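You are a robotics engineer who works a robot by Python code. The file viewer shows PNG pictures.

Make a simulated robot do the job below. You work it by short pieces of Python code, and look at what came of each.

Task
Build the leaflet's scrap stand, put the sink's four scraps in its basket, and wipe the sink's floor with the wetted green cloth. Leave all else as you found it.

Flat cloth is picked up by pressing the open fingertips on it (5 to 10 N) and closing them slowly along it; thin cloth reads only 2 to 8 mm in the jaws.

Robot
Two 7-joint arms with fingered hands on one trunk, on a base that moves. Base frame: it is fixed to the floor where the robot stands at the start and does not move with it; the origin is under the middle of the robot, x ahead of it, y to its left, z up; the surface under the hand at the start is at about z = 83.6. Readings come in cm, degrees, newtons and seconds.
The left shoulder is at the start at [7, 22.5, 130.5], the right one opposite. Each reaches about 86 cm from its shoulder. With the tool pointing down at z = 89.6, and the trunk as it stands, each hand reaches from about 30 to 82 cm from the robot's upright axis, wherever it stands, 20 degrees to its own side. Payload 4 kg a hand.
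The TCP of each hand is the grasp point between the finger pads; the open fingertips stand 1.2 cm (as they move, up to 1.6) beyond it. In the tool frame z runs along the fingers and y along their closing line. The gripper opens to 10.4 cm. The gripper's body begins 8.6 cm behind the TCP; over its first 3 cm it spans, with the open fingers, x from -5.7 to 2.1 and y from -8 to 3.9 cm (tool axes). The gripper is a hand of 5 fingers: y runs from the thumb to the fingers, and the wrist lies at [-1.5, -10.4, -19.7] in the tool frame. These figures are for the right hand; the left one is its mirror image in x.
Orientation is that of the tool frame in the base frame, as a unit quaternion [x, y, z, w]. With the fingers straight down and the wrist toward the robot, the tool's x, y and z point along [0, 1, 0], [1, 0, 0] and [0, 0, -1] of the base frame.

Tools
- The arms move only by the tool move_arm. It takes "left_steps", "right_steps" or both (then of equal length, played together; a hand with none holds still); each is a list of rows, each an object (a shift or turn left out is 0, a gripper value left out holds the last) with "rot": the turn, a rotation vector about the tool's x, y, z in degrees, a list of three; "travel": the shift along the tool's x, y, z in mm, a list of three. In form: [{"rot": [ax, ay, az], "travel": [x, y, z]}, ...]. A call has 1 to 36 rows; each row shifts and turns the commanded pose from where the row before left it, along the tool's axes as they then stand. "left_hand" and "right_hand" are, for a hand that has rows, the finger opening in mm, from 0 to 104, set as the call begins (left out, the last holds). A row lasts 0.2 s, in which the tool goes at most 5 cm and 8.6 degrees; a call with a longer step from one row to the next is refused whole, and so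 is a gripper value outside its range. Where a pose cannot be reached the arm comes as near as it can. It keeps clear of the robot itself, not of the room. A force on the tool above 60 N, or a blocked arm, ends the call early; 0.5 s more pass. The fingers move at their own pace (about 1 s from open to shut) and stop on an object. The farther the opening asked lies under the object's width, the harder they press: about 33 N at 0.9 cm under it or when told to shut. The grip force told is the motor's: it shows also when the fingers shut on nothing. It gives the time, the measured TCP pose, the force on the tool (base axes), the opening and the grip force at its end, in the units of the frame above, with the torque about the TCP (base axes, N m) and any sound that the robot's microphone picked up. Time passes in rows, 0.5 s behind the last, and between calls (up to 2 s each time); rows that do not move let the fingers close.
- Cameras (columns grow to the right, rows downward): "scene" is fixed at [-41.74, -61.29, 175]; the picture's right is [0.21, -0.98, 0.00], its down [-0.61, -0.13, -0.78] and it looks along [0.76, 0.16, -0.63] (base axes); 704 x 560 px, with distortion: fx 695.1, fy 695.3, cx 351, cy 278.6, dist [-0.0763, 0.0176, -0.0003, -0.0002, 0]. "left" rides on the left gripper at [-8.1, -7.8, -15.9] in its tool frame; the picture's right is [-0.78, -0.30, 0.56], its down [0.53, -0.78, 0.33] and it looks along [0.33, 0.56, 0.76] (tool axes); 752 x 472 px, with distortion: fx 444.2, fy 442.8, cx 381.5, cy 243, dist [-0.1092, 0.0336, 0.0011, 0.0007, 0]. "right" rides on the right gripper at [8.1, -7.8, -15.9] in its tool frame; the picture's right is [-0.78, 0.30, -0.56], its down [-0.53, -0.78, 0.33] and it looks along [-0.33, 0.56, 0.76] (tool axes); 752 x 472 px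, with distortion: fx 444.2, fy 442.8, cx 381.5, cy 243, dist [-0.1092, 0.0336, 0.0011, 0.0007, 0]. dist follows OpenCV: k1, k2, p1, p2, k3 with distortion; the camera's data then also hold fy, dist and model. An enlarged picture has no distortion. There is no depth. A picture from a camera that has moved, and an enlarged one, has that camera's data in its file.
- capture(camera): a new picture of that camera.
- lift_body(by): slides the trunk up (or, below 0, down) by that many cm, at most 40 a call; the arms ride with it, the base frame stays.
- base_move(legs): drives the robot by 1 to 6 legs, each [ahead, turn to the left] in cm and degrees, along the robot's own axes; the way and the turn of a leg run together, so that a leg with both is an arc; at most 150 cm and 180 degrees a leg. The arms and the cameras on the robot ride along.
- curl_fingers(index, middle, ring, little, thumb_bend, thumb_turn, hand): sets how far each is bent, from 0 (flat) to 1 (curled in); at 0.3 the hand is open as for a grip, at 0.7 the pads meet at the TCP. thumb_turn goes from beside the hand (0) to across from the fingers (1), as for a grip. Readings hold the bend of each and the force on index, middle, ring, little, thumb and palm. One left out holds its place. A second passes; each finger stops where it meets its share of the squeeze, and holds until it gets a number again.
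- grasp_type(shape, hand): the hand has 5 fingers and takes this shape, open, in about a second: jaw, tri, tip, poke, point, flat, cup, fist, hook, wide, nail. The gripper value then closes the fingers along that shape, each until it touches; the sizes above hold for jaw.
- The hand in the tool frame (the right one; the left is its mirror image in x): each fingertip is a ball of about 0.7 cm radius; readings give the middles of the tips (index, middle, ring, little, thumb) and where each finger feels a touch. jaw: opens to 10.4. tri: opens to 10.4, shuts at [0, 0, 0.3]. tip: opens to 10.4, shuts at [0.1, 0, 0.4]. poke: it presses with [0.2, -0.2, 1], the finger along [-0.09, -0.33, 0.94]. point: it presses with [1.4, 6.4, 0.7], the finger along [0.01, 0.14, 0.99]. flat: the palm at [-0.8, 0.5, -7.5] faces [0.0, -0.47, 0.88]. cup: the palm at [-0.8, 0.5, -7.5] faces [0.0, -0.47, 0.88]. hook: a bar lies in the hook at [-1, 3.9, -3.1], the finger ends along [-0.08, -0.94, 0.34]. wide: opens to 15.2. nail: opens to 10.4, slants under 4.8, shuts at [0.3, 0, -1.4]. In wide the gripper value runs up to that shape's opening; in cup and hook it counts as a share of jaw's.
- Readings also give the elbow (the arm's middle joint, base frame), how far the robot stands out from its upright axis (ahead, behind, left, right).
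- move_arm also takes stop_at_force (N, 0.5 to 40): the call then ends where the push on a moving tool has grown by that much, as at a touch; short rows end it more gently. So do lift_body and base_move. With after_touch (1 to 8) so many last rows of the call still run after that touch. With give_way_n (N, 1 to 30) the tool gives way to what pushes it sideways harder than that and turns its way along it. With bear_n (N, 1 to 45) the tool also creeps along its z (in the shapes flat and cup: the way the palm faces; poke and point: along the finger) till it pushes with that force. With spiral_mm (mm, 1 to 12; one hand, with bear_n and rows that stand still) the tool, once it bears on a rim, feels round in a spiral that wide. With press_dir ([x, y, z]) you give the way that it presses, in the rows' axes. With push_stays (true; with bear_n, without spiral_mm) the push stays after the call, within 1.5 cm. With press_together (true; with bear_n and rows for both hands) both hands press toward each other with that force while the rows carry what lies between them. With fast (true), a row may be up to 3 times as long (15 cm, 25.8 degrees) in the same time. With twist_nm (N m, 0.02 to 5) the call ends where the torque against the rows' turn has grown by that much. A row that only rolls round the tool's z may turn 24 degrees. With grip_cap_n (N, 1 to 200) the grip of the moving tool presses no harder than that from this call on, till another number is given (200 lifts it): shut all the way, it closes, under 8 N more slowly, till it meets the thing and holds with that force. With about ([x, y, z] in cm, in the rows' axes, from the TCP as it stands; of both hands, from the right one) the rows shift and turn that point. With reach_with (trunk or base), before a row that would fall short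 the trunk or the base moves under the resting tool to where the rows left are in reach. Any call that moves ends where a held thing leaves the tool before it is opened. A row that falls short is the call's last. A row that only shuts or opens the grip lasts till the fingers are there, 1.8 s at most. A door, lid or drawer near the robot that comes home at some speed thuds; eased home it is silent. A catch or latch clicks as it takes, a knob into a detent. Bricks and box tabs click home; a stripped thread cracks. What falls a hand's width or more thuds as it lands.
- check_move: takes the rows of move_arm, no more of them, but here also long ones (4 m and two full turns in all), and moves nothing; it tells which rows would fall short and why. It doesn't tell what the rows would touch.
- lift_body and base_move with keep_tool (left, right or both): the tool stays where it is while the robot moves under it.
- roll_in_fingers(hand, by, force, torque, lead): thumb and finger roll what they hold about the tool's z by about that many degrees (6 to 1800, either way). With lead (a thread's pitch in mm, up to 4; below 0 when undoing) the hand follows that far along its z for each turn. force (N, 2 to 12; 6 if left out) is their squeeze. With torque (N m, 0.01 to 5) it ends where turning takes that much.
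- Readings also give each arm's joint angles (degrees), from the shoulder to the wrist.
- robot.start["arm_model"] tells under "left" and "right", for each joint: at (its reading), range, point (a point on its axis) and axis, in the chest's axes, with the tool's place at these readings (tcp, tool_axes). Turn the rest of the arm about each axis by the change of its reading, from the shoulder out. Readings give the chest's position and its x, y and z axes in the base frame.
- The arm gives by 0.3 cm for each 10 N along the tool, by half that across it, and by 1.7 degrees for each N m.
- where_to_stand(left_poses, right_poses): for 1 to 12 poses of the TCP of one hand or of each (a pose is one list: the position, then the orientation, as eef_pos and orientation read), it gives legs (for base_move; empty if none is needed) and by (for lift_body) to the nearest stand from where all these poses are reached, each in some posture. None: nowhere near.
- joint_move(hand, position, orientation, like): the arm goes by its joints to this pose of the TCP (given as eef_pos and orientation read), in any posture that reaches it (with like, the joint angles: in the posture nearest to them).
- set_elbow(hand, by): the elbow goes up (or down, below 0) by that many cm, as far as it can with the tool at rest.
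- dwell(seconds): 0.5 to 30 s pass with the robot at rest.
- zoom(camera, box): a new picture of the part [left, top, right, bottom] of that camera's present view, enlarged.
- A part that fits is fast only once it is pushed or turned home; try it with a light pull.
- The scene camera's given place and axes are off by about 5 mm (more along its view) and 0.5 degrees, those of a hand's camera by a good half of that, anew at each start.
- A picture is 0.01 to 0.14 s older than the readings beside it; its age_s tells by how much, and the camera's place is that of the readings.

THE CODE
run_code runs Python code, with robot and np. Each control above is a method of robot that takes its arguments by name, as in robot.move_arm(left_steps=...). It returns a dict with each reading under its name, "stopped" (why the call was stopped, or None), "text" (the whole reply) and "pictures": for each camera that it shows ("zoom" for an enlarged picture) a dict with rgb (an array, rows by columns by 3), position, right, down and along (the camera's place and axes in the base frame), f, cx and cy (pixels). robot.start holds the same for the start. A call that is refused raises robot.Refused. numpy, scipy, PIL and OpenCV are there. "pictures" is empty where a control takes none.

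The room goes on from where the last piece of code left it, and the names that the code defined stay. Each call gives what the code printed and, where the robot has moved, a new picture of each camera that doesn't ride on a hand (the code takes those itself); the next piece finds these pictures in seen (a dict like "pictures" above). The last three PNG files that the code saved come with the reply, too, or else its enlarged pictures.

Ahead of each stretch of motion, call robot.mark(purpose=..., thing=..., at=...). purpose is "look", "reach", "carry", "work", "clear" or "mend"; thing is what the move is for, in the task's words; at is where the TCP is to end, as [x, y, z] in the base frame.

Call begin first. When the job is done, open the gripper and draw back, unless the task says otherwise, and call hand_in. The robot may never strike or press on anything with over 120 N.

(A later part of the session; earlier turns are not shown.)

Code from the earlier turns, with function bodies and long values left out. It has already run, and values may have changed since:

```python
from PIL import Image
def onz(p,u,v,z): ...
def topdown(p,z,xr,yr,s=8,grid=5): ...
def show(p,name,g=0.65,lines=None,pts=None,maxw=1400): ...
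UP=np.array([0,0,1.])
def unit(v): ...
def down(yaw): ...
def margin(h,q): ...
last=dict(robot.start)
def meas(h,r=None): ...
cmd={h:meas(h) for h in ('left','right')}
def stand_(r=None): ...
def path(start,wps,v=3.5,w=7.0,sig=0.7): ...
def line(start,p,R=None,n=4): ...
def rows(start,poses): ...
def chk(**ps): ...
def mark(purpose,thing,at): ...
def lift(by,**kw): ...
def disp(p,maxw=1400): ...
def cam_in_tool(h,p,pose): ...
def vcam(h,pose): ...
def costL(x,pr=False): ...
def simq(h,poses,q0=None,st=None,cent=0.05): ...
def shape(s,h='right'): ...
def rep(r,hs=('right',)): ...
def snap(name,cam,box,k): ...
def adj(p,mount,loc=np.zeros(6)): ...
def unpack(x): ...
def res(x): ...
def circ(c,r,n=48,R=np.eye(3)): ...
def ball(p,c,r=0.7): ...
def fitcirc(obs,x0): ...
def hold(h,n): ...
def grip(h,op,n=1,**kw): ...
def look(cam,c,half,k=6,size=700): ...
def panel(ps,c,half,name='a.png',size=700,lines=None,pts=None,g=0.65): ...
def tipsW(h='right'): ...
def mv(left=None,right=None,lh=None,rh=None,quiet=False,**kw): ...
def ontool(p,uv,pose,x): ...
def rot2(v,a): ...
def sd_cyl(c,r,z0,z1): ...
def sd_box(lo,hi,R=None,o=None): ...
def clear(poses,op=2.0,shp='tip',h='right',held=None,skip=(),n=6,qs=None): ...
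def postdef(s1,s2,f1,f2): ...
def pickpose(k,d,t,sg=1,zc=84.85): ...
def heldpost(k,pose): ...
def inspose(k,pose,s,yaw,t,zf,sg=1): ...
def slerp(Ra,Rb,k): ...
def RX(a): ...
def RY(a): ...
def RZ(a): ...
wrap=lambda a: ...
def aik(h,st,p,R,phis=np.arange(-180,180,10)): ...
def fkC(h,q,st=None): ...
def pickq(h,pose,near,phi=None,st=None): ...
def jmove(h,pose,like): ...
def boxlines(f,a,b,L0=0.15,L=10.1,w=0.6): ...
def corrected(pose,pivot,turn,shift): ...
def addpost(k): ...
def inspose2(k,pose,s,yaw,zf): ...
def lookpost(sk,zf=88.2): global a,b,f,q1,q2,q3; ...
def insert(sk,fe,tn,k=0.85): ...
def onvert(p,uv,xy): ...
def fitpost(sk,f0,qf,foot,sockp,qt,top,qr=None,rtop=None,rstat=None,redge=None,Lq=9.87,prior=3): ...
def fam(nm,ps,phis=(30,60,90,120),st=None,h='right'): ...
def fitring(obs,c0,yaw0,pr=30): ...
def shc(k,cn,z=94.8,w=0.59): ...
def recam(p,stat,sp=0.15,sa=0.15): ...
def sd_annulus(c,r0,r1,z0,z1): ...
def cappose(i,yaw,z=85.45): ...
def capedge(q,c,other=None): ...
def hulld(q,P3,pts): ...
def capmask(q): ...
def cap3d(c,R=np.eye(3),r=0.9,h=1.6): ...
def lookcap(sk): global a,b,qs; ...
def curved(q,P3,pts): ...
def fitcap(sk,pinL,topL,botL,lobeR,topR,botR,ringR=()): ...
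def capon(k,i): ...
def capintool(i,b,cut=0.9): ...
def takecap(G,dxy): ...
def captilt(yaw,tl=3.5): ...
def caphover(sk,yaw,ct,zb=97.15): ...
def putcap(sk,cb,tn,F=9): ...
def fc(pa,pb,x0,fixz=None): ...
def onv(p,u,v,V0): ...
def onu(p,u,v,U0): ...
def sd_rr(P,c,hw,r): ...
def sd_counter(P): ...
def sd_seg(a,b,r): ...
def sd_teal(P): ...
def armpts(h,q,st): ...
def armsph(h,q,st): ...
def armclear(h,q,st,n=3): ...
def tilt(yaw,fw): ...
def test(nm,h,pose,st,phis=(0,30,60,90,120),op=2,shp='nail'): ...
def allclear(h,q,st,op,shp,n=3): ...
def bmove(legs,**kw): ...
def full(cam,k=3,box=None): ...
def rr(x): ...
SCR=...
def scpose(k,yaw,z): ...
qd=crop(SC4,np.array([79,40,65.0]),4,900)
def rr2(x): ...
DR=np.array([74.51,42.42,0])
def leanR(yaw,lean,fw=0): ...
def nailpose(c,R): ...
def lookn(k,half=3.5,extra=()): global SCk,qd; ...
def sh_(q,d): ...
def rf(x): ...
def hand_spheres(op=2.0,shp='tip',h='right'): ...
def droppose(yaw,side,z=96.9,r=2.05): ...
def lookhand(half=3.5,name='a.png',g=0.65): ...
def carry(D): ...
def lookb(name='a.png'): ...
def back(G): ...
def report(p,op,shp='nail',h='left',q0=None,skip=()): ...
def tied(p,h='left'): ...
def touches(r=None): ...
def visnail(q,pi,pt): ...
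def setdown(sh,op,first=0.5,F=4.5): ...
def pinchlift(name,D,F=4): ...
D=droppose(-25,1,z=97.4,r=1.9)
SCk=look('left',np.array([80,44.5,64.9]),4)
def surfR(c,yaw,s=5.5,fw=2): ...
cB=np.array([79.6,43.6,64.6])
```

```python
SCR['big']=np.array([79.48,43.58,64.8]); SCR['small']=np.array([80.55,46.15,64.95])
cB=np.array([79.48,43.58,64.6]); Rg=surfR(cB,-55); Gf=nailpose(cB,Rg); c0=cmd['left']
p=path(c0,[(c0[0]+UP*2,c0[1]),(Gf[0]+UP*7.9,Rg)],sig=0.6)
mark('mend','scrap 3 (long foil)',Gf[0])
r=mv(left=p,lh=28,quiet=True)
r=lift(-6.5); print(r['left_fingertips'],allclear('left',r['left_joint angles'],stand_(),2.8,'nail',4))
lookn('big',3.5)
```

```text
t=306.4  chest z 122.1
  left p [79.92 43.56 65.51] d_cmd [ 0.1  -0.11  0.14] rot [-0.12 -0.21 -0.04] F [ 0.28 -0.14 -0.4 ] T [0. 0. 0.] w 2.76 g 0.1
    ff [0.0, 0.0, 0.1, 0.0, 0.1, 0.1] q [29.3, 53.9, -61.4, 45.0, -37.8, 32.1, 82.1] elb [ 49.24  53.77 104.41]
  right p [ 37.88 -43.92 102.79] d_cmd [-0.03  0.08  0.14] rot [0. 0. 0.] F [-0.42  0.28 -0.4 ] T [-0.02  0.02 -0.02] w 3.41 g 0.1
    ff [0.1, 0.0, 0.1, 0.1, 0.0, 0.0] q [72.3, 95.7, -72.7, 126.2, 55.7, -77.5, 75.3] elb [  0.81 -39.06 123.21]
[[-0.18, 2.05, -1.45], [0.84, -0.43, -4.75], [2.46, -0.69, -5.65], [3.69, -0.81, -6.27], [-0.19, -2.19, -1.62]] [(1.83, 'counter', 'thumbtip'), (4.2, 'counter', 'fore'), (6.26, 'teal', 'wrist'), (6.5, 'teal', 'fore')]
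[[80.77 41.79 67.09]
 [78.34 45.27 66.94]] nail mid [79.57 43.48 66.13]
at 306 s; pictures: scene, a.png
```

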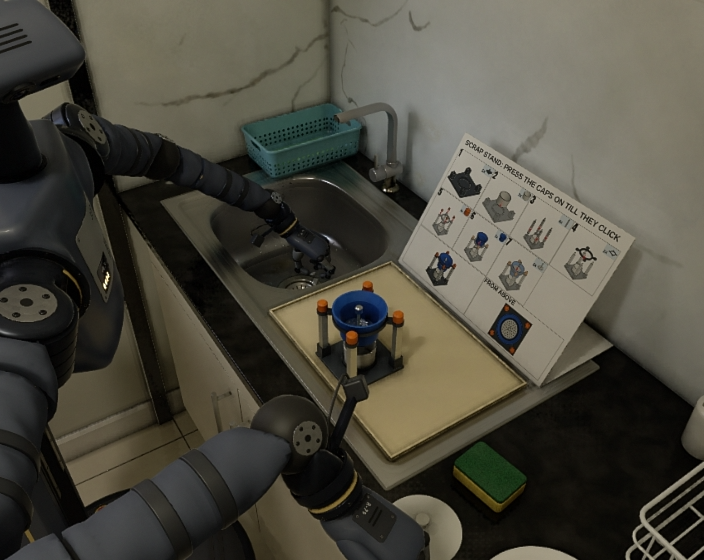

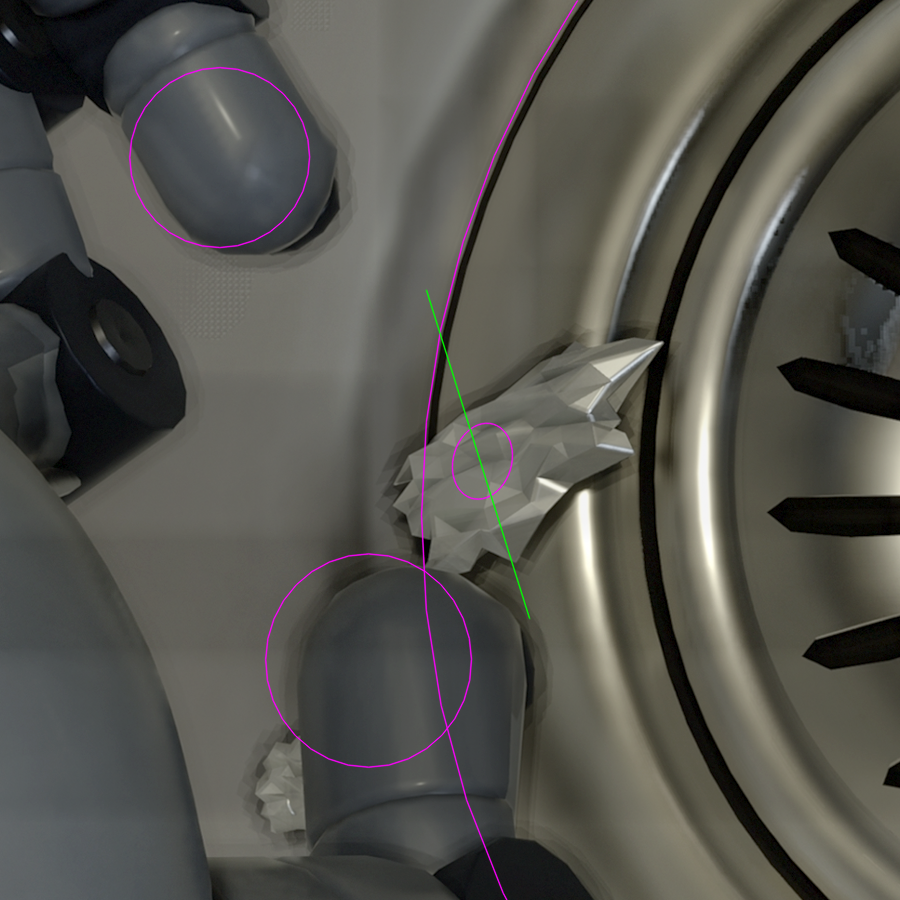

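```python
n=visnail(qd,(240,163),(412,680)); c=onz(qd,517,457,64.8); sh=(c-n)*[1,1,0]; print(n,c,sh)
r=setdown(sh,19,first=0.8,F=4); lookn('big',3.5)
```

```text
tips seen in tool [-0.35  1.87 -1.48] [-0.49 -2.49 -1.67]
[79.31 43.58 66.24] [79.14 43.52 64.8 ] [-0.18 -0.07 -0.  ]
t=308.8 STOPPED: stopped in row 9 (left hand): the force on the tool changed by as much as was asked; the commanded pose now lies on the row's line, as far along as the tool got chest z 122.1
  > left_touch: [-, -, -, -, [-0.13, -1.89, -0.74]]
  > left joints allow a turn about the tool's z of: [20.0, -170.0]
  > stopped in row 9 (left hand): the force on the tool changed by as much as was asked; the commanded pose now lies on the row's line, as far along as the tool got
  left p [79.76 43.73 63.84] d_cmd [0.11 0.12 0.  ] rot [-0.03 -0.14 -0.03] F [1.06 0.35 0.6 ] T [ 0.01  0.   -0.02] w 1.81 g 0.0
    ff [0.0, 0.0, 0.0, 0.0, 0.7, 0.0] q [28.9, 50.6, -59.8, 39.6, -36.9, 33.9, 78.4] elb [ 49.24  52.06 103.  ]
[(4.1, 'counter', 'fore')]
t=309.8  chest z 122.1
  > left_mean force: [-0.65, 0.43, 2.64]
  > left_touch: [[-0.6, 1.16, -0.54], -, -, -, [0.05, -1.97, -0.85]]
  > right_mean force: [-0.04, 0.09, 0.01]
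  > left joints allow a turn about the tool's z of: [10.0, -170.0]
  left p [79.73 43.64 63.82] d_cmd [0. 0. 0.] rot [-0.12 -0.21 -0.04] F [-0.28  0.42  3.4 ] T [-0.01 -0.01 -0.01] w 1.95 g 0.0
    ff [0.5, 0.1, 0.0, 0.0, 2.4, 0.0] q [29.0, 50.3, -59.8, 39.0, -36.9, 34.2, 78.2] elb [ 49.39  52.09 102.98]
[[-0.34, 1.74, -1.43], [0.98, -0.48, -4.66], [2.6, -0.79, -5.55], [3.61, -0.77, -6.24], [-0.19, -1.78, -1.61]]
touch [79.84 42.35 64.39] r 5.33
touch [78.56 45.29 64.52] r 4.96
[[80.28 42.03 65.34]
 [78.38 45.01 65.27]] nail mid [79.38 43.55 64.44]
at 310 s; pictures: scene, a.png
```

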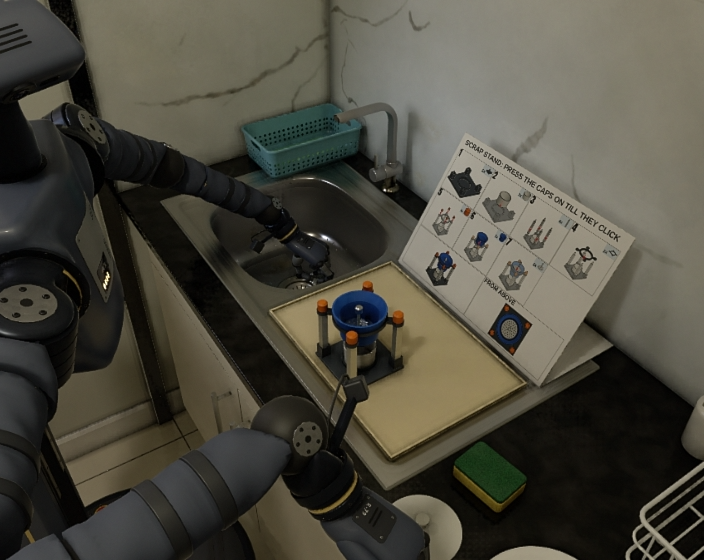

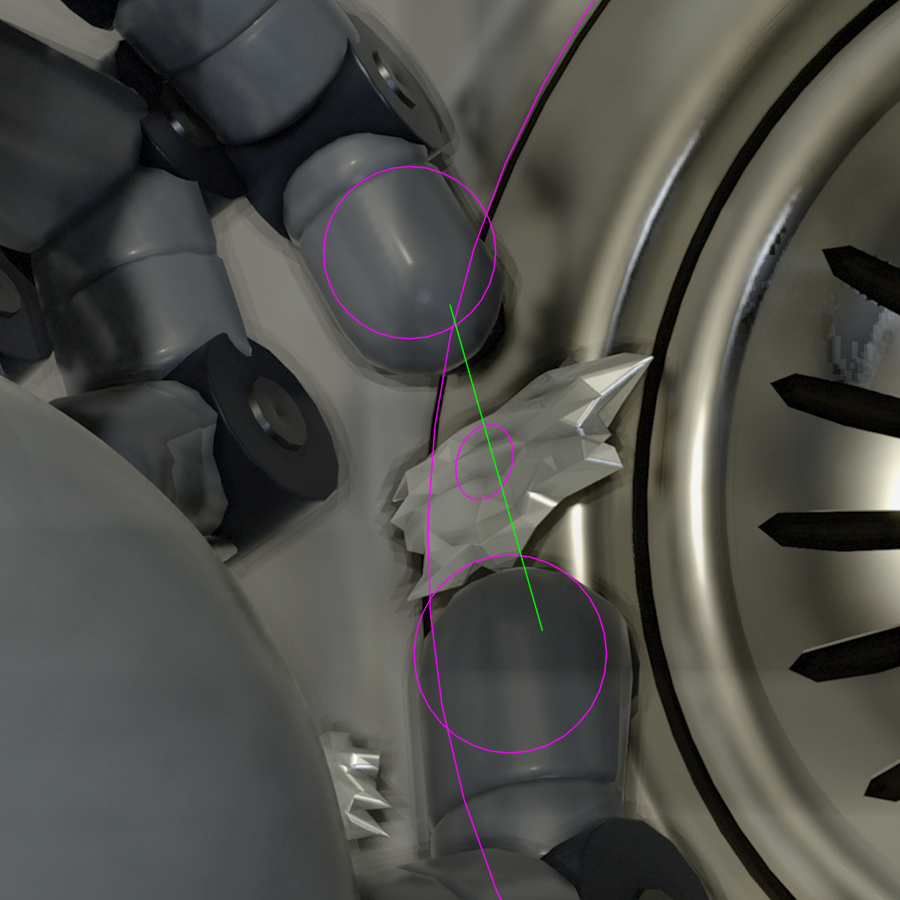

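```python
Rd=down(-35); D=nailpose(np.array([62.92,-1.03,98.0])-Rd[:,1]*1.9,Rd)
r=pinchlift('scrap 3 (long foil)',D,F=3.5)
```

```text
t=311.1  chest z 122.1
  > left_mean force: [-0.19, 0.37, 2.9]
  > left_touch: [[-0.23, 0.41, -0.89], -, -, -, [-0.28, -0.85, -0.88]]
  > right_mean force: [0.38, -0.17, -0.14]
  > left joints allow a turn about the tool's z of: [10.0, -170.0]
  left p [79.75 43.64 63.78] d_cmd [0. 0. 0.] rot [-0.12 -0.2   0.09] F [0.07 0.07 2.6 ] T [ 0.01  0.01 -0.02] w 0.56 g 5.0
    ff [5.3, 0.0, 0.0, 0.0, 6.8, 0.0] q [29.1, 50.2, -59.7, 38.8, -36.9, 34.2, 78.1] elb [ 49.48  51.73 103.16]
[[-0.44, 0.78, -1.45], [0.95, -0.49, -5.03], [2.5, -0.69, -5.78], [3.59, -0.76, -6.45], [-0.31, -1.26, -1.51]]
touch [79.69 43.18 64.67] r 5.24
touch [78.93 44.19 64.57] r 4.76
t=312.2  chest z 122.1
  > left_touch: [[-0.22, 0.33, -0.91], -, -, -, [-0.26, -0.81, -0.77]]
  > left joints allow a turn about the tool's z of: [20.0, -180.0]
  left p [79.81 43.64 66.18] d_cmd [ 0.06 -0.01  0.  ] rot [-0.1  -0.05 -0.04] F [0.28 0.   0.2 ] T [-0.01  0.01  0.  ] w 0.43 g 5.1
    ff [4.0, 0.0, 0.0, 0.1, 6.2, 0.1] q [29.4, 55.5, -62.1, 47.6, -38.2, 31.1, 83.7] elb [ 48.88  54.16 104.87]
[[-0.44, 0.78, -1.45], [0.81, -0.34, -5.65], [2.5, -0.69, -6.32], [3.71, -0.62, -6.86], [-0.3, -1.29, -1.52]]
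at 312 s; pictures: scene, a.png
```

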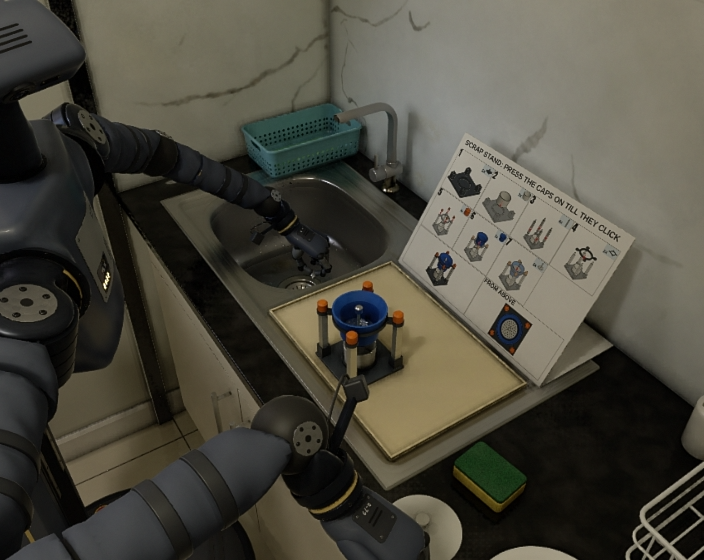

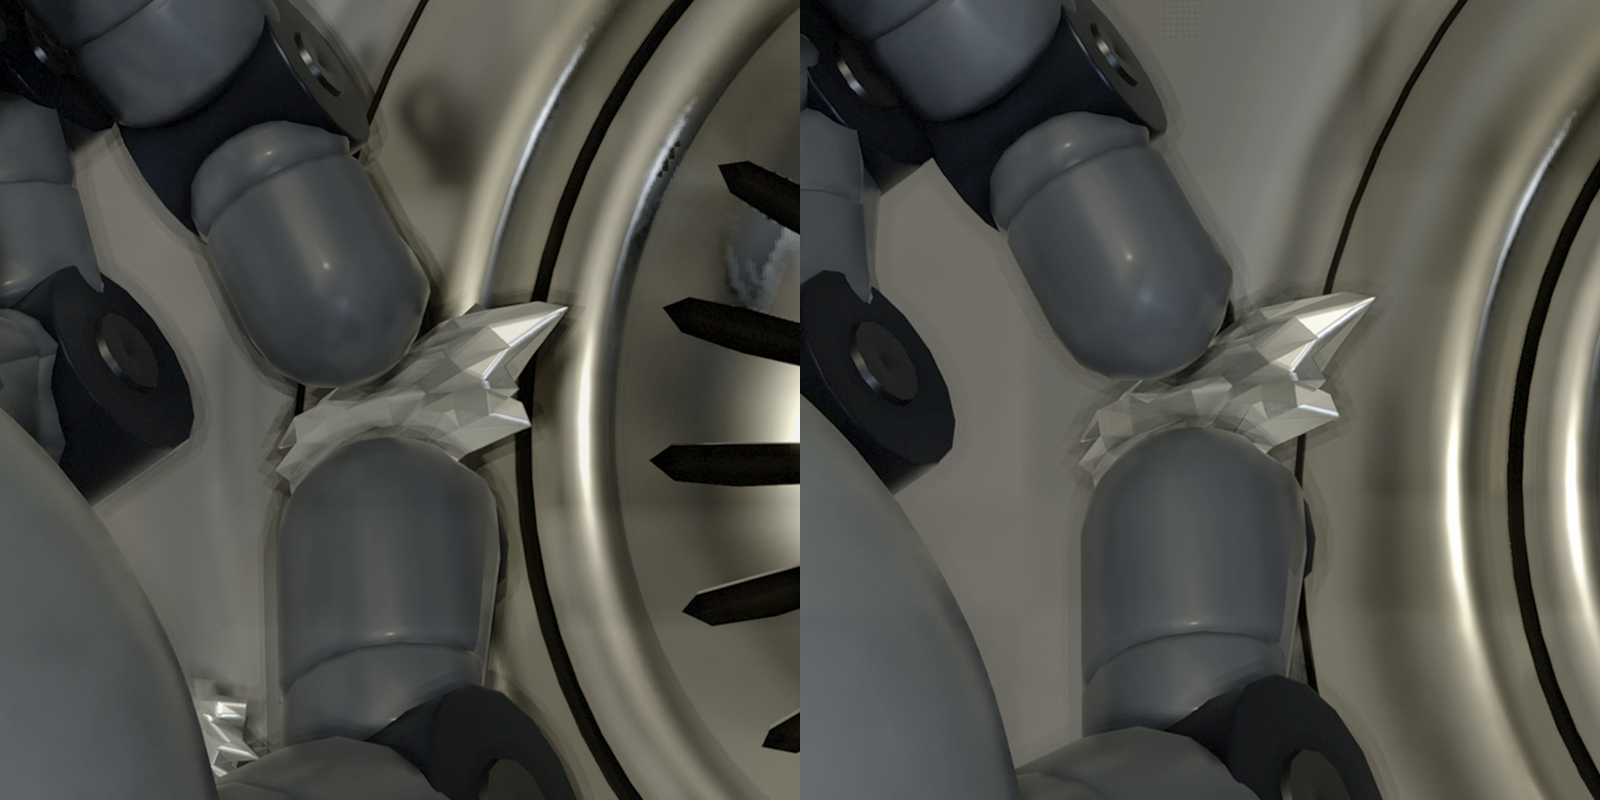

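```python
def carry2(D,Rm,R1=None):
    c0=cmd['left']
    return path(c0,[(np.array([c0[0][0]-1.0,c0[0][1]-1.0,73]),R1 if R1 is not None else slerp(c0[1],Rm,0.4)),(np.array([74,33,89]),Rm),(np.array([67,14,100.8]),D[1]),(D[0]+UP*3.0,D[1]),D],v=3.8,sig=0.8)
for Rm,R1 in [(down(-40),None),(down(-20),down(-35)),(down(-15),down(-25))]:
    p=carry2(D,Rm,R1); report(p,0.5); qs_=simq('left',p,cent=0); print(np.round(qs_[::3,:7]).astype(int))
print(clear([D],2.2,'nail','left'))
```

```text
21 left hand would fall short: row 14, 15, 16, 17, 18, 19 (row 14: joint 5, 6, 7 at its end (1 is at the shoulder); short by 1.2 cm and 1.0 degrees; another posture of the arm reaches the last pose; with reach_with the robot looks for a place from which the rows are in reach)
left 
[('knob', (0.83, 'f0tip', 20)), ('basket', (1.57, 'thumbtip', 20)), ('pinFL', (2.19, 'thumbtip', 20)), ('ringtop', (2.71, 'thumbtip', 20))]
(2.5, 'counter', 'upper', 11) err 8.08 margin 3.0 [  19.   -8.   -7.  120. -161.  101.  169.    8.] elbow [39.74 24.39 92.03]
[[  29   57  -63   49  -38   30   85]
 [  44   72  -82   76  -54   18  121]
 [   0   62   -9  100 -113   49  169]
 [   9   28   11  116 -140   92  169]
 [  21    6    7  125 -161  111  169]
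 [  24   -3    1  126 -161  112  169]
 [  22   -8   -6  121 -161  104  169]]
22 every row is in reach
left 
[('knob', (0.83, 'f0tip', 21)), ('basket', (1.57, 'thumbtip', 21)), ('pinFL', (2.19, 'thumbtip', 21)), ('ringtop', (2.71, 'thumbtip', 21))]
(4.4, 'counter', 'fore', 0) err 11.52 margin 3.0 [ 118.   26. -144.  105.  -24.    2.  169.   11.] elbow [ 60.1   35.97 134.72]
[[  29   56  -63   49  -38   30   85]
 [  45   69  -88   71  -52   13  128]
 [  98   72 -144   90  -69    6  169]
 [ 111   78 -144  100  -66   17  169]
 [ 119   70 -144  106  -60   21  169]
 [ 124   52 -144  107  -47   21  169]
 [ 122   31 -144  106  -28    9  169]
 [ 118   26 -144  105  -24    2  169]]
24 every row is in reach
left 
[('knob', (0.83, 'f0tip', 23)), ('basket', (1.57, 'thumbtip', 23)), ('pinFL', (2.19, 'thumbtip', 23)), ('counter', (2.67, 'thumbtip', 0))]
(4.3, 'counter', 'fore', 0) err 0.02 margin 3.0 [ 110.   23. -122.  119.   53.  -58.   97.    0.] elbow [ 61.21  33.75 131.91]
[[  29   56  -62   49  -38   30   85]
 [  39   66  -82   67  -46   12  118]
 [  90   67 -144   87    4   -9  103]
 [ 107   74 -144  109   35  -31   74]
 [ 116   71 -141  122   43  -45   74]
 [ 120   59 -135  127   52  -49   75]
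 [ 119   41 -127  126   57  -53   84]
 [ 112   25 -121  120   56  -58   96]]
[('knob', (0.82, 'f0tip', 0)), ('basket', (1.18, 'thumbtip', 0)), ('pinFL', (1.81, 'thumbtip', 0)), ('ringtop', (2.53, 'thumbtip', 0)), ('pinBL', (2.83, 'f3', 0)), ('lobeFL', (3.08, 'thumbtip', 0))]
at 312 s; pictures: scene
```

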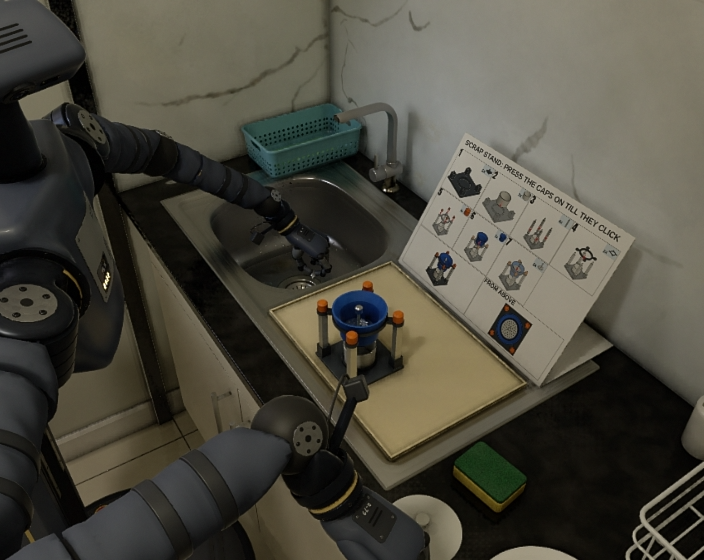

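```python
def carry3(D,y1,z1,y2,fw=0):
    c0=cmd['left']
    return path(c0,[(np.array([c0[0][0]-0.5,c0[0][1]-1.0,z1]),tilt(y1,fw)),(np.array([74,33,89]),down(y2)),(np.array([67,14,100.8]),D[1]),(D[0]+UP*3.0,D[1]),D],v=3.8,w=7.5,sig=0.8)
s_=stand_()
for y1,z1,y2,fw in [(-20,69,-20,0),(-15,70,-20,0),(-10,70,-15,0),(-10,73,-15,0),(0,71,-10,0),(-25,68,-20,-5),(-20,70,-20,-8)]:
    p=carry3(D,y1,z1,y2,fw); qs_=simq('left',p,cent=0)
    ac=min(armclear('left',q[:7],s_,1)[0]+(i,) for i,q in enumerate(qs_))
    print((y1,z1,y2,fw),len(p),'margin %.0f'%min(margin('left',q[:7]) for q in qs_),'maxstep %.0f'%np.abs(np.diff(qs_[:,:7],axis=0)).max(),ac,np.round(qs_[-1]),chk(left=p)['text'][:30])
```

```text
(-20, 69, -20, 0) 25 margin 3 maxstep 27 (4.3, 'counter', 'fore', 0) [ 110.   23. -122.  119.   53.  -58.   97.    0.] every row is in reach
left fin
(-15, 70, -20, 0) 25 margin 3 maxstep 27 (4.3, 'counter', 'fore', 0) [ 110.   23. -122.  119.   53.  -58.   97.    0.] every row is in reach
left fin
(-10, 70, -15, 0) 26 margin 3 maxstep 26 (4.3, 'counter', 'fore', 0) [ 111.   23. -122.  119.   53.  -58.   98.    0.] every row is in reach
left fin
(-10, 73, -15, 0) 25 margin 3 maxstep 28 (4.3, 'counter', 'fore', 0) [ 111.   23. -122.  119.   53.  -58.   98.    0.] every row is in reach
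left fin
(0, 71, -10, 0) 27 margin 3 maxstep 25 (4.3, 'counter', 'fore', 0) [ 111.   23. -123.  119.   53.  -57.   98.    0.] every row is in reach
left fin
(-25, 68, -20, -5) 25 margin 3 maxstep 47 (4.3, 'counter', 'fore', 0) [ 110.   24. -122.  119.   53.  -59.   97.    0.] every row is in reach
left fin
(-20, 70, -20, -8) 25 margin 3 maxstep 30 (4.4, 'counter', 'fore', 0) [ 118.   26. -144.  105.  -24.    2.  169.   11.] every row is in reach
left fin
at 312 s; pictures: scene
```

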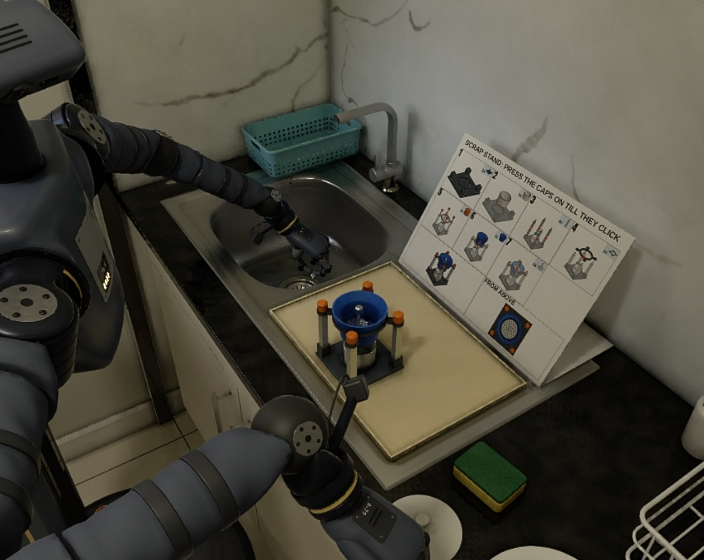

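```python
def jline(h,q0,q1,n,start):
    ts=np.linspace(0,1,n+1); ps=[fkC(h,q0+(q1-q0)*t) for t in ts]; dp=start[0]-ps[0][0]; dR=start[1]@ps[0][1].T
    return [(p_+dp,dR@R_) for p_,R_ in ps[1:]]
q0=np.array(last['left_joint angles'])
for pos,yaw,ph in [((76.5,38,80),-15,95),((76.5,38,80),-25,100),((75,36,86),-25,100),((77,40,78),-5,100)]:
    o=aik('left',s_,np.array(pos,float),down(yaw),phis=[ph]); q1=o[o[:,6]<0][0,1:8]
    j=jline('left',q0,q1,5,cmd['left'])
    wp=j+([(np.array([73.5,31,91]),down(-25))] if pos[2]<85 else [])+[(np.array([67,14,100.8]),D[1]),(D[0]+UP*3.0,D[1]),D]
    p=path(cmd['left'],wp,v=3.8,w=7.5,sig=0.8); qs_=simq('left',p,cent=0)
    ac=min(armclear('left',q[:7],s_,1)[0]+(i,) for i,q in enumerate(qs_))
    print(pos,yaw,np.round(q1),len(p),'margin %.0f'%min(margin('left',q[:7]) for q in qs_),'maxstep %.0f'%np.abs(np.diff(qs_[:,:7],axis=0)).max(),ac,np.round(qs_[-1]),chk(left=p)['text'][:22],[tuple(np.round(x[0]).tolist()) for x in j])
```

```text
(76.5, 38, 80) -15 [ 18.  73. -45. 100.  39. -39.  48.] 25 margin 17 maxstep 18 (4.3, 'counter', 'fore', 0) [ 87.  31. -96. 119.  47. -76.  81.   0.] every row is in reach
 [(84.0, 41.0, 71.0), (86.0, 41.0, 75.0), (85.0, 40.0, 77.0), (82.0, 40.0, 79.0), (76.0, 38.0, 80.0)]
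(76.5, 38, 80) -25 [ 25.  75. -55.  97.  51. -30.  32.] 24 margin 9 maxstep 26 (4.3, 'counter', 'fore', 0) [ 107.   25. -118.  119.   53.  -62.   94.    0.] every row is in reach
 [(84.0, 42.0, 71.0), (86.0, 41.0, 75.0), (86.0, 41.0, 78.0), (82.0, 40.0, 79.0), (76.0, 38.0, 80.0)]
(75, 36, 86) -25 [ 35.  81. -60. 108.  51. -37.  38.] 24 margin 13 maxstep 29 (4.3, 'counter', 'fore', 0) [ 104.   26. -115.  119.   52.  -63.   93.    0.] every row is in reach
 [(85.0, 41.0, 73.0), (87.0, 40.0, 79.0), (87.0, 39.0, 83.0), (82.0, 38.0, 85.0), (75.0, 36.0, 86.0)]
(77, 40, 78) -5 [ 25.  73. -57.  97.  31. -39.  65.] 26 margin 17 maxstep 16 (4.3, 'counter', 'fore', 0) [ 87.  31. -97. 119.  47. -76.  81.   0.] every row is in reach
 [(84.0, 42.0, 70.0), (86.0, 41.0, 74.0), (85.0, 41.0, 76.0), (82.0, 41.0, 77.0), (77.0, 40.0, 78.0)]
at 312 s; pictures: scene
```

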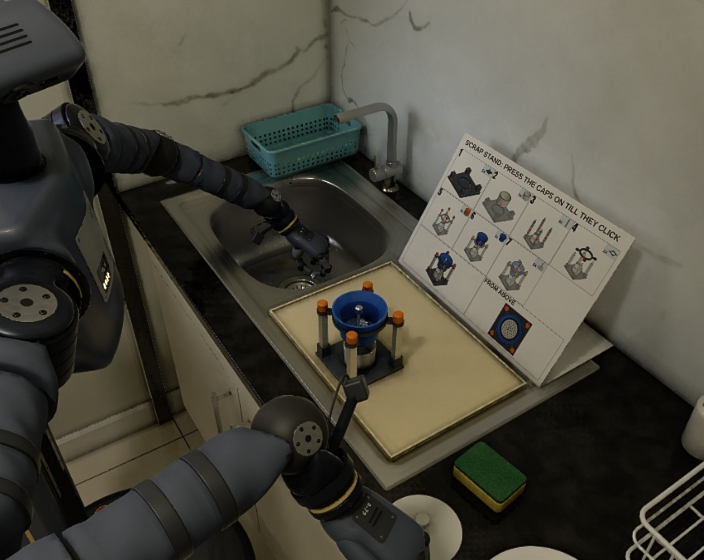

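```python
import itertools
res_=[]
for y1,f1,z1,u1,y2,f2 in itertools.product((-35,-25,-15),(12,20,28),(71,74),(81,83),(-25,-15),(5,15)):
    wp=[(np.array([u1,42,z1]),tilt(y1,f1)),(np.array([78,38,81]),tilt(y2,f2)),(np.array([73.5,30,91.5]),down(-25)),(np.array([67,14,100.8]),D[1]),(D[0]+UP*3.0,D[1]),D]
    p=path(cmd['left'],wp,v=3.8,w=7.5,sig=0.8); qs_=simq('left',p[:14],cent=0)
    dq=np.diff(np.vstack([q0,qs_[:,:7]]),axis=0); res_.append((round(float((dq**2).sum())),y1,f1,z1,u1,y2,f2,len(p),np.round(qs_[-1]).astype(int).tolist()))
res_.sort(); print(*res_[:8],sep='\n')
_,y1,f1,z1,u1,y2,f2=res_[0][:7]
wp=[(np.array([u1,42,z1]),tilt(y1,f1)),(np.array([78,38,81]),tilt(y2,f2)),(np.array([73.5,30,91.5]),down(-25)),(np.array([67,14,100.8]),D[1]),(D[0]+UP*3.0,D[1]),D]
p=path(cmd['left'],wp,v=3.8,w=7.5,sig=0.8); report(p,0.5); print(clear(p[:14],0.5,'nail','left')); print(np.round(simq('left',p,cent=0)[::2,:7]).astype(int))
```

```text
(2607, -15, 20, 71, 83, -15, 15, 26, [44, 79, -62, 117, 45, -48, 49, 0])
(2795, -15, 20, 74, 83, -15, 15, 25, [51, 77, -67, 119, 49, -53, 48, 0])
(2856, -15, 20, 71, 81, -15, 15, 25, [42, 77, -57, 119, 48, -53, 46, 0])
(2889, -15, 20, 74, 81, -15, 15, 25, [47, 77, -61, 120, 49, -54, 47, 0])
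(3047, -15, 20, 71, 83, -15, 5, 26, [58, 79, -77, 116, 47, -47, 50, 0])
(3049, -15, 20, 71, 83, -25, 15, 26, [54, 80, -74, 117, 46, -45, 49, 0])
(3059, -15, 28, 71, 83, -15, 15, 26, [27, 77, -45, 116, 44, -49, 46, 0])
(3098, -15, 12, 71, 81, -15, 15, 25, [74, 78, -93, 119, 48, -48, 52, 0])
26 every row is in reach
left 
[('knob', (0.83, 'f0tip', 25)), ('basket', (1.57, 'thumbtip', 25)), ('pinFL', (2.19, 'thumbtip', 25)), ('counter', (2.59, 'thumbtip', 0))]
(3.8, 'counter', 'fore', 5) err 0.01 margin 17.0 [ 62.  28. -70. 119.  37. -92.  64.   0.] elbow [ 59.73  36.86 108.89]
[('counter', (2.59, 'thumbtip', 0)), ('teal', (6.38, 'wrist', 0)), ('rimL', (11.77, 'f0tip', 13)), ('spout', (12.66, 'palm', 12)), ('tapbody', (13.8, 'palm', 7)), ('lever', (15.16, 'palm', 8))]
[[ 29  56 -62  48 -38  30  84]
 [ 25  58 -59  55 -34  21  87]
 [ 18  60 -52  64 -27   7  90]
 [ 11  59 -44  72 -23  -6  92]
 [ 15  69 -52  89 -12 -20  92]
 [ 26  78 -61 104   9 -29  79]
 [ 39  80 -64 114  36 -40  56]
 [ 47  76 -61 120  49 -55  47]
 [ 53  69 -60 125  50 -67  48]
 [ 59  58 -59 127  51 -78  51]
 [ 63  45 -62 126  47 -87  57]
 [ 64  32 -67 122  42 -93  62]
 [ 63  28 -70 119  37 -92  64]]
at 312 s; pictures: scene
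```

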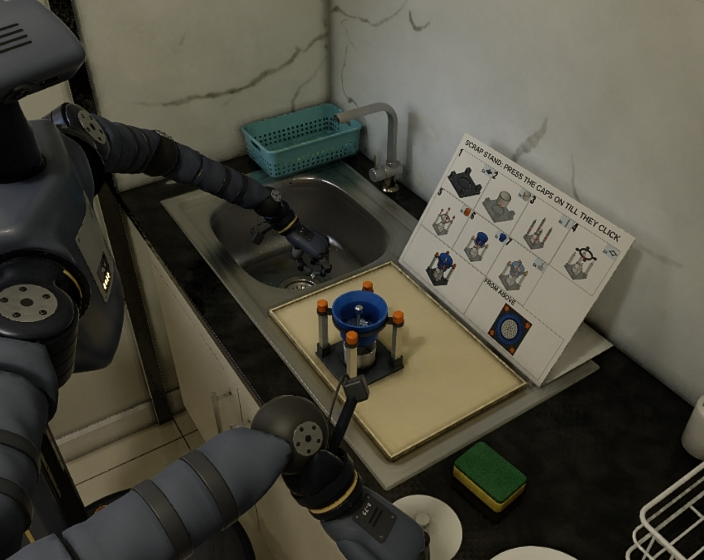

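```python
WP3=wp; r=mv(left=p); print(r['left_fingertips']); lookb()
```

```text
t=315.9 STOPPED: stopped in row 17 (left hand): the held thing left the tool; the commanded pose is now the measured one chest z 121.9
  > left joints allow a turn about the tool's z of: [200.0, -130.0]
  > heard: thud
  > stopped in row 17 (left hand): the held thing left the tool; the commanded pose is now the measured one
  left p [72.66 27.96 92.34] d_cmd [0. 0. 0.] rot [0. 0. 0.] F [ 0.21 -0.78 -0.3 ] T [-0.03 -0.03 -0.04] w 0.03 g 4.9
    ff [0.1, 0.1, 0.0, 0.0, 0.0, 0.0] q [47.1, 76.3, -61.0, 119.9, 49.1, -54.9, 46.1] elb [ 48.12  60.42 116.3 ]
[[-0.45, 0.49, -1.31], [0.76, -0.39, -4.71], [2.55, -0.71, -5.55], [3.66, -0.85, -6.22], [-0.32, -0.71, -1.49]]
at 316 s; pictures: scene, a.png
```

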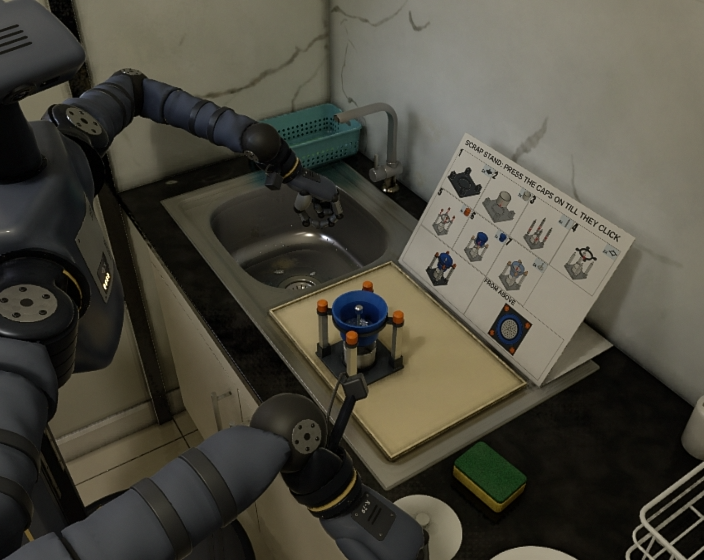

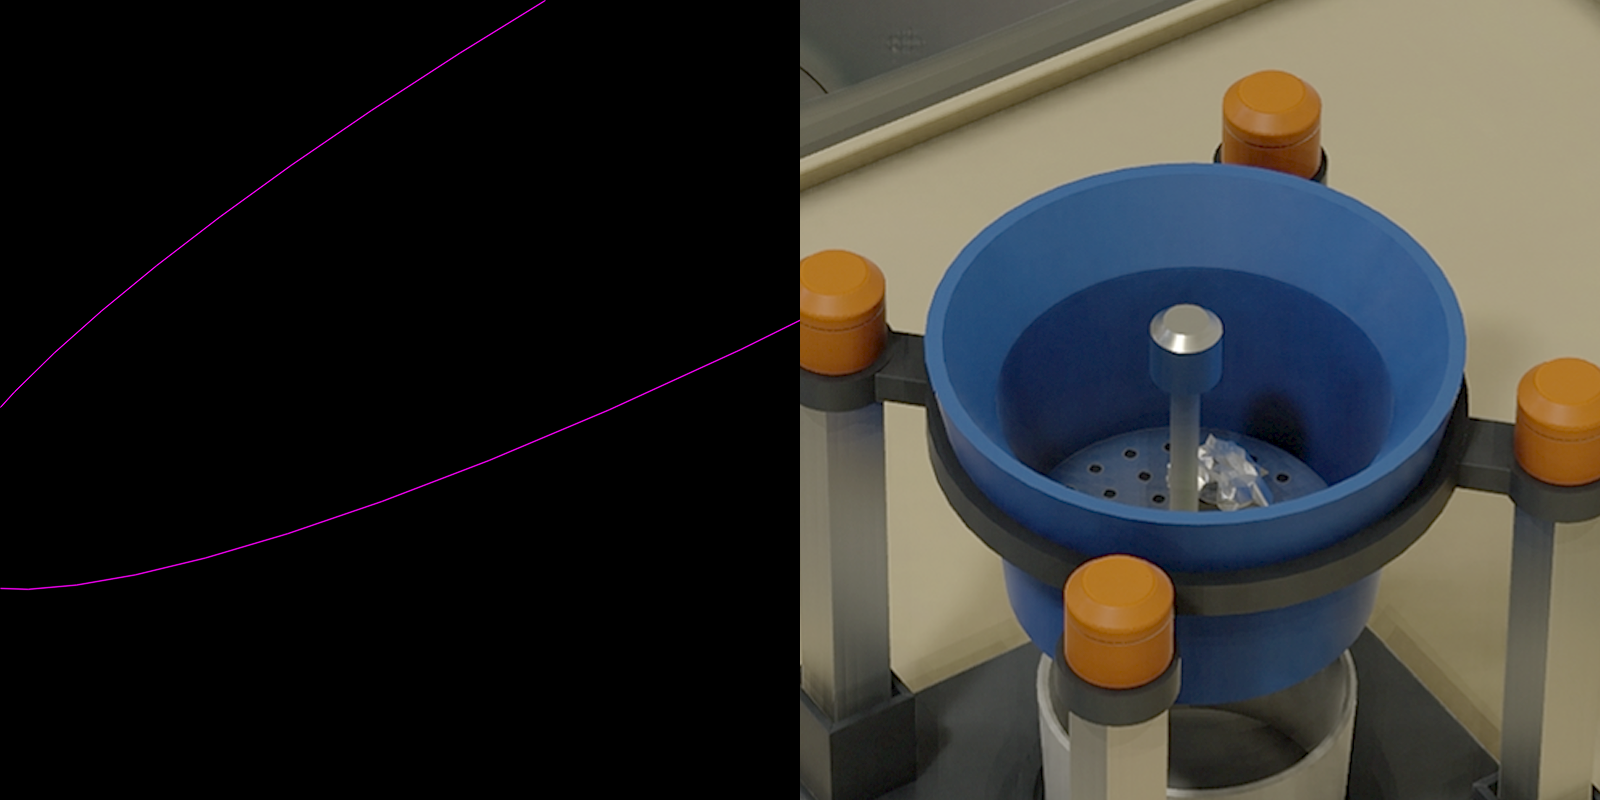

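```python
FL4=full('left'); show(FL4,'a.png',maxw=1800); FS2=full('scene',6,[200,170,420,320]); show(FS2,'b.png')
for x in p[10:18]: print(x[0])
```

```text
[77.57 36.98 82.09]
[76.31 34.98 84.95]
[75.1  32.84 87.74]
[73.9  30.55 90.37]
[72.67 27.89 92.58]
[71.44 24.93 94.44]
[70.21 21.89 96.21]
[68.97 18.85 97.96]
at 316 s; pictures: a.png, b.png
```

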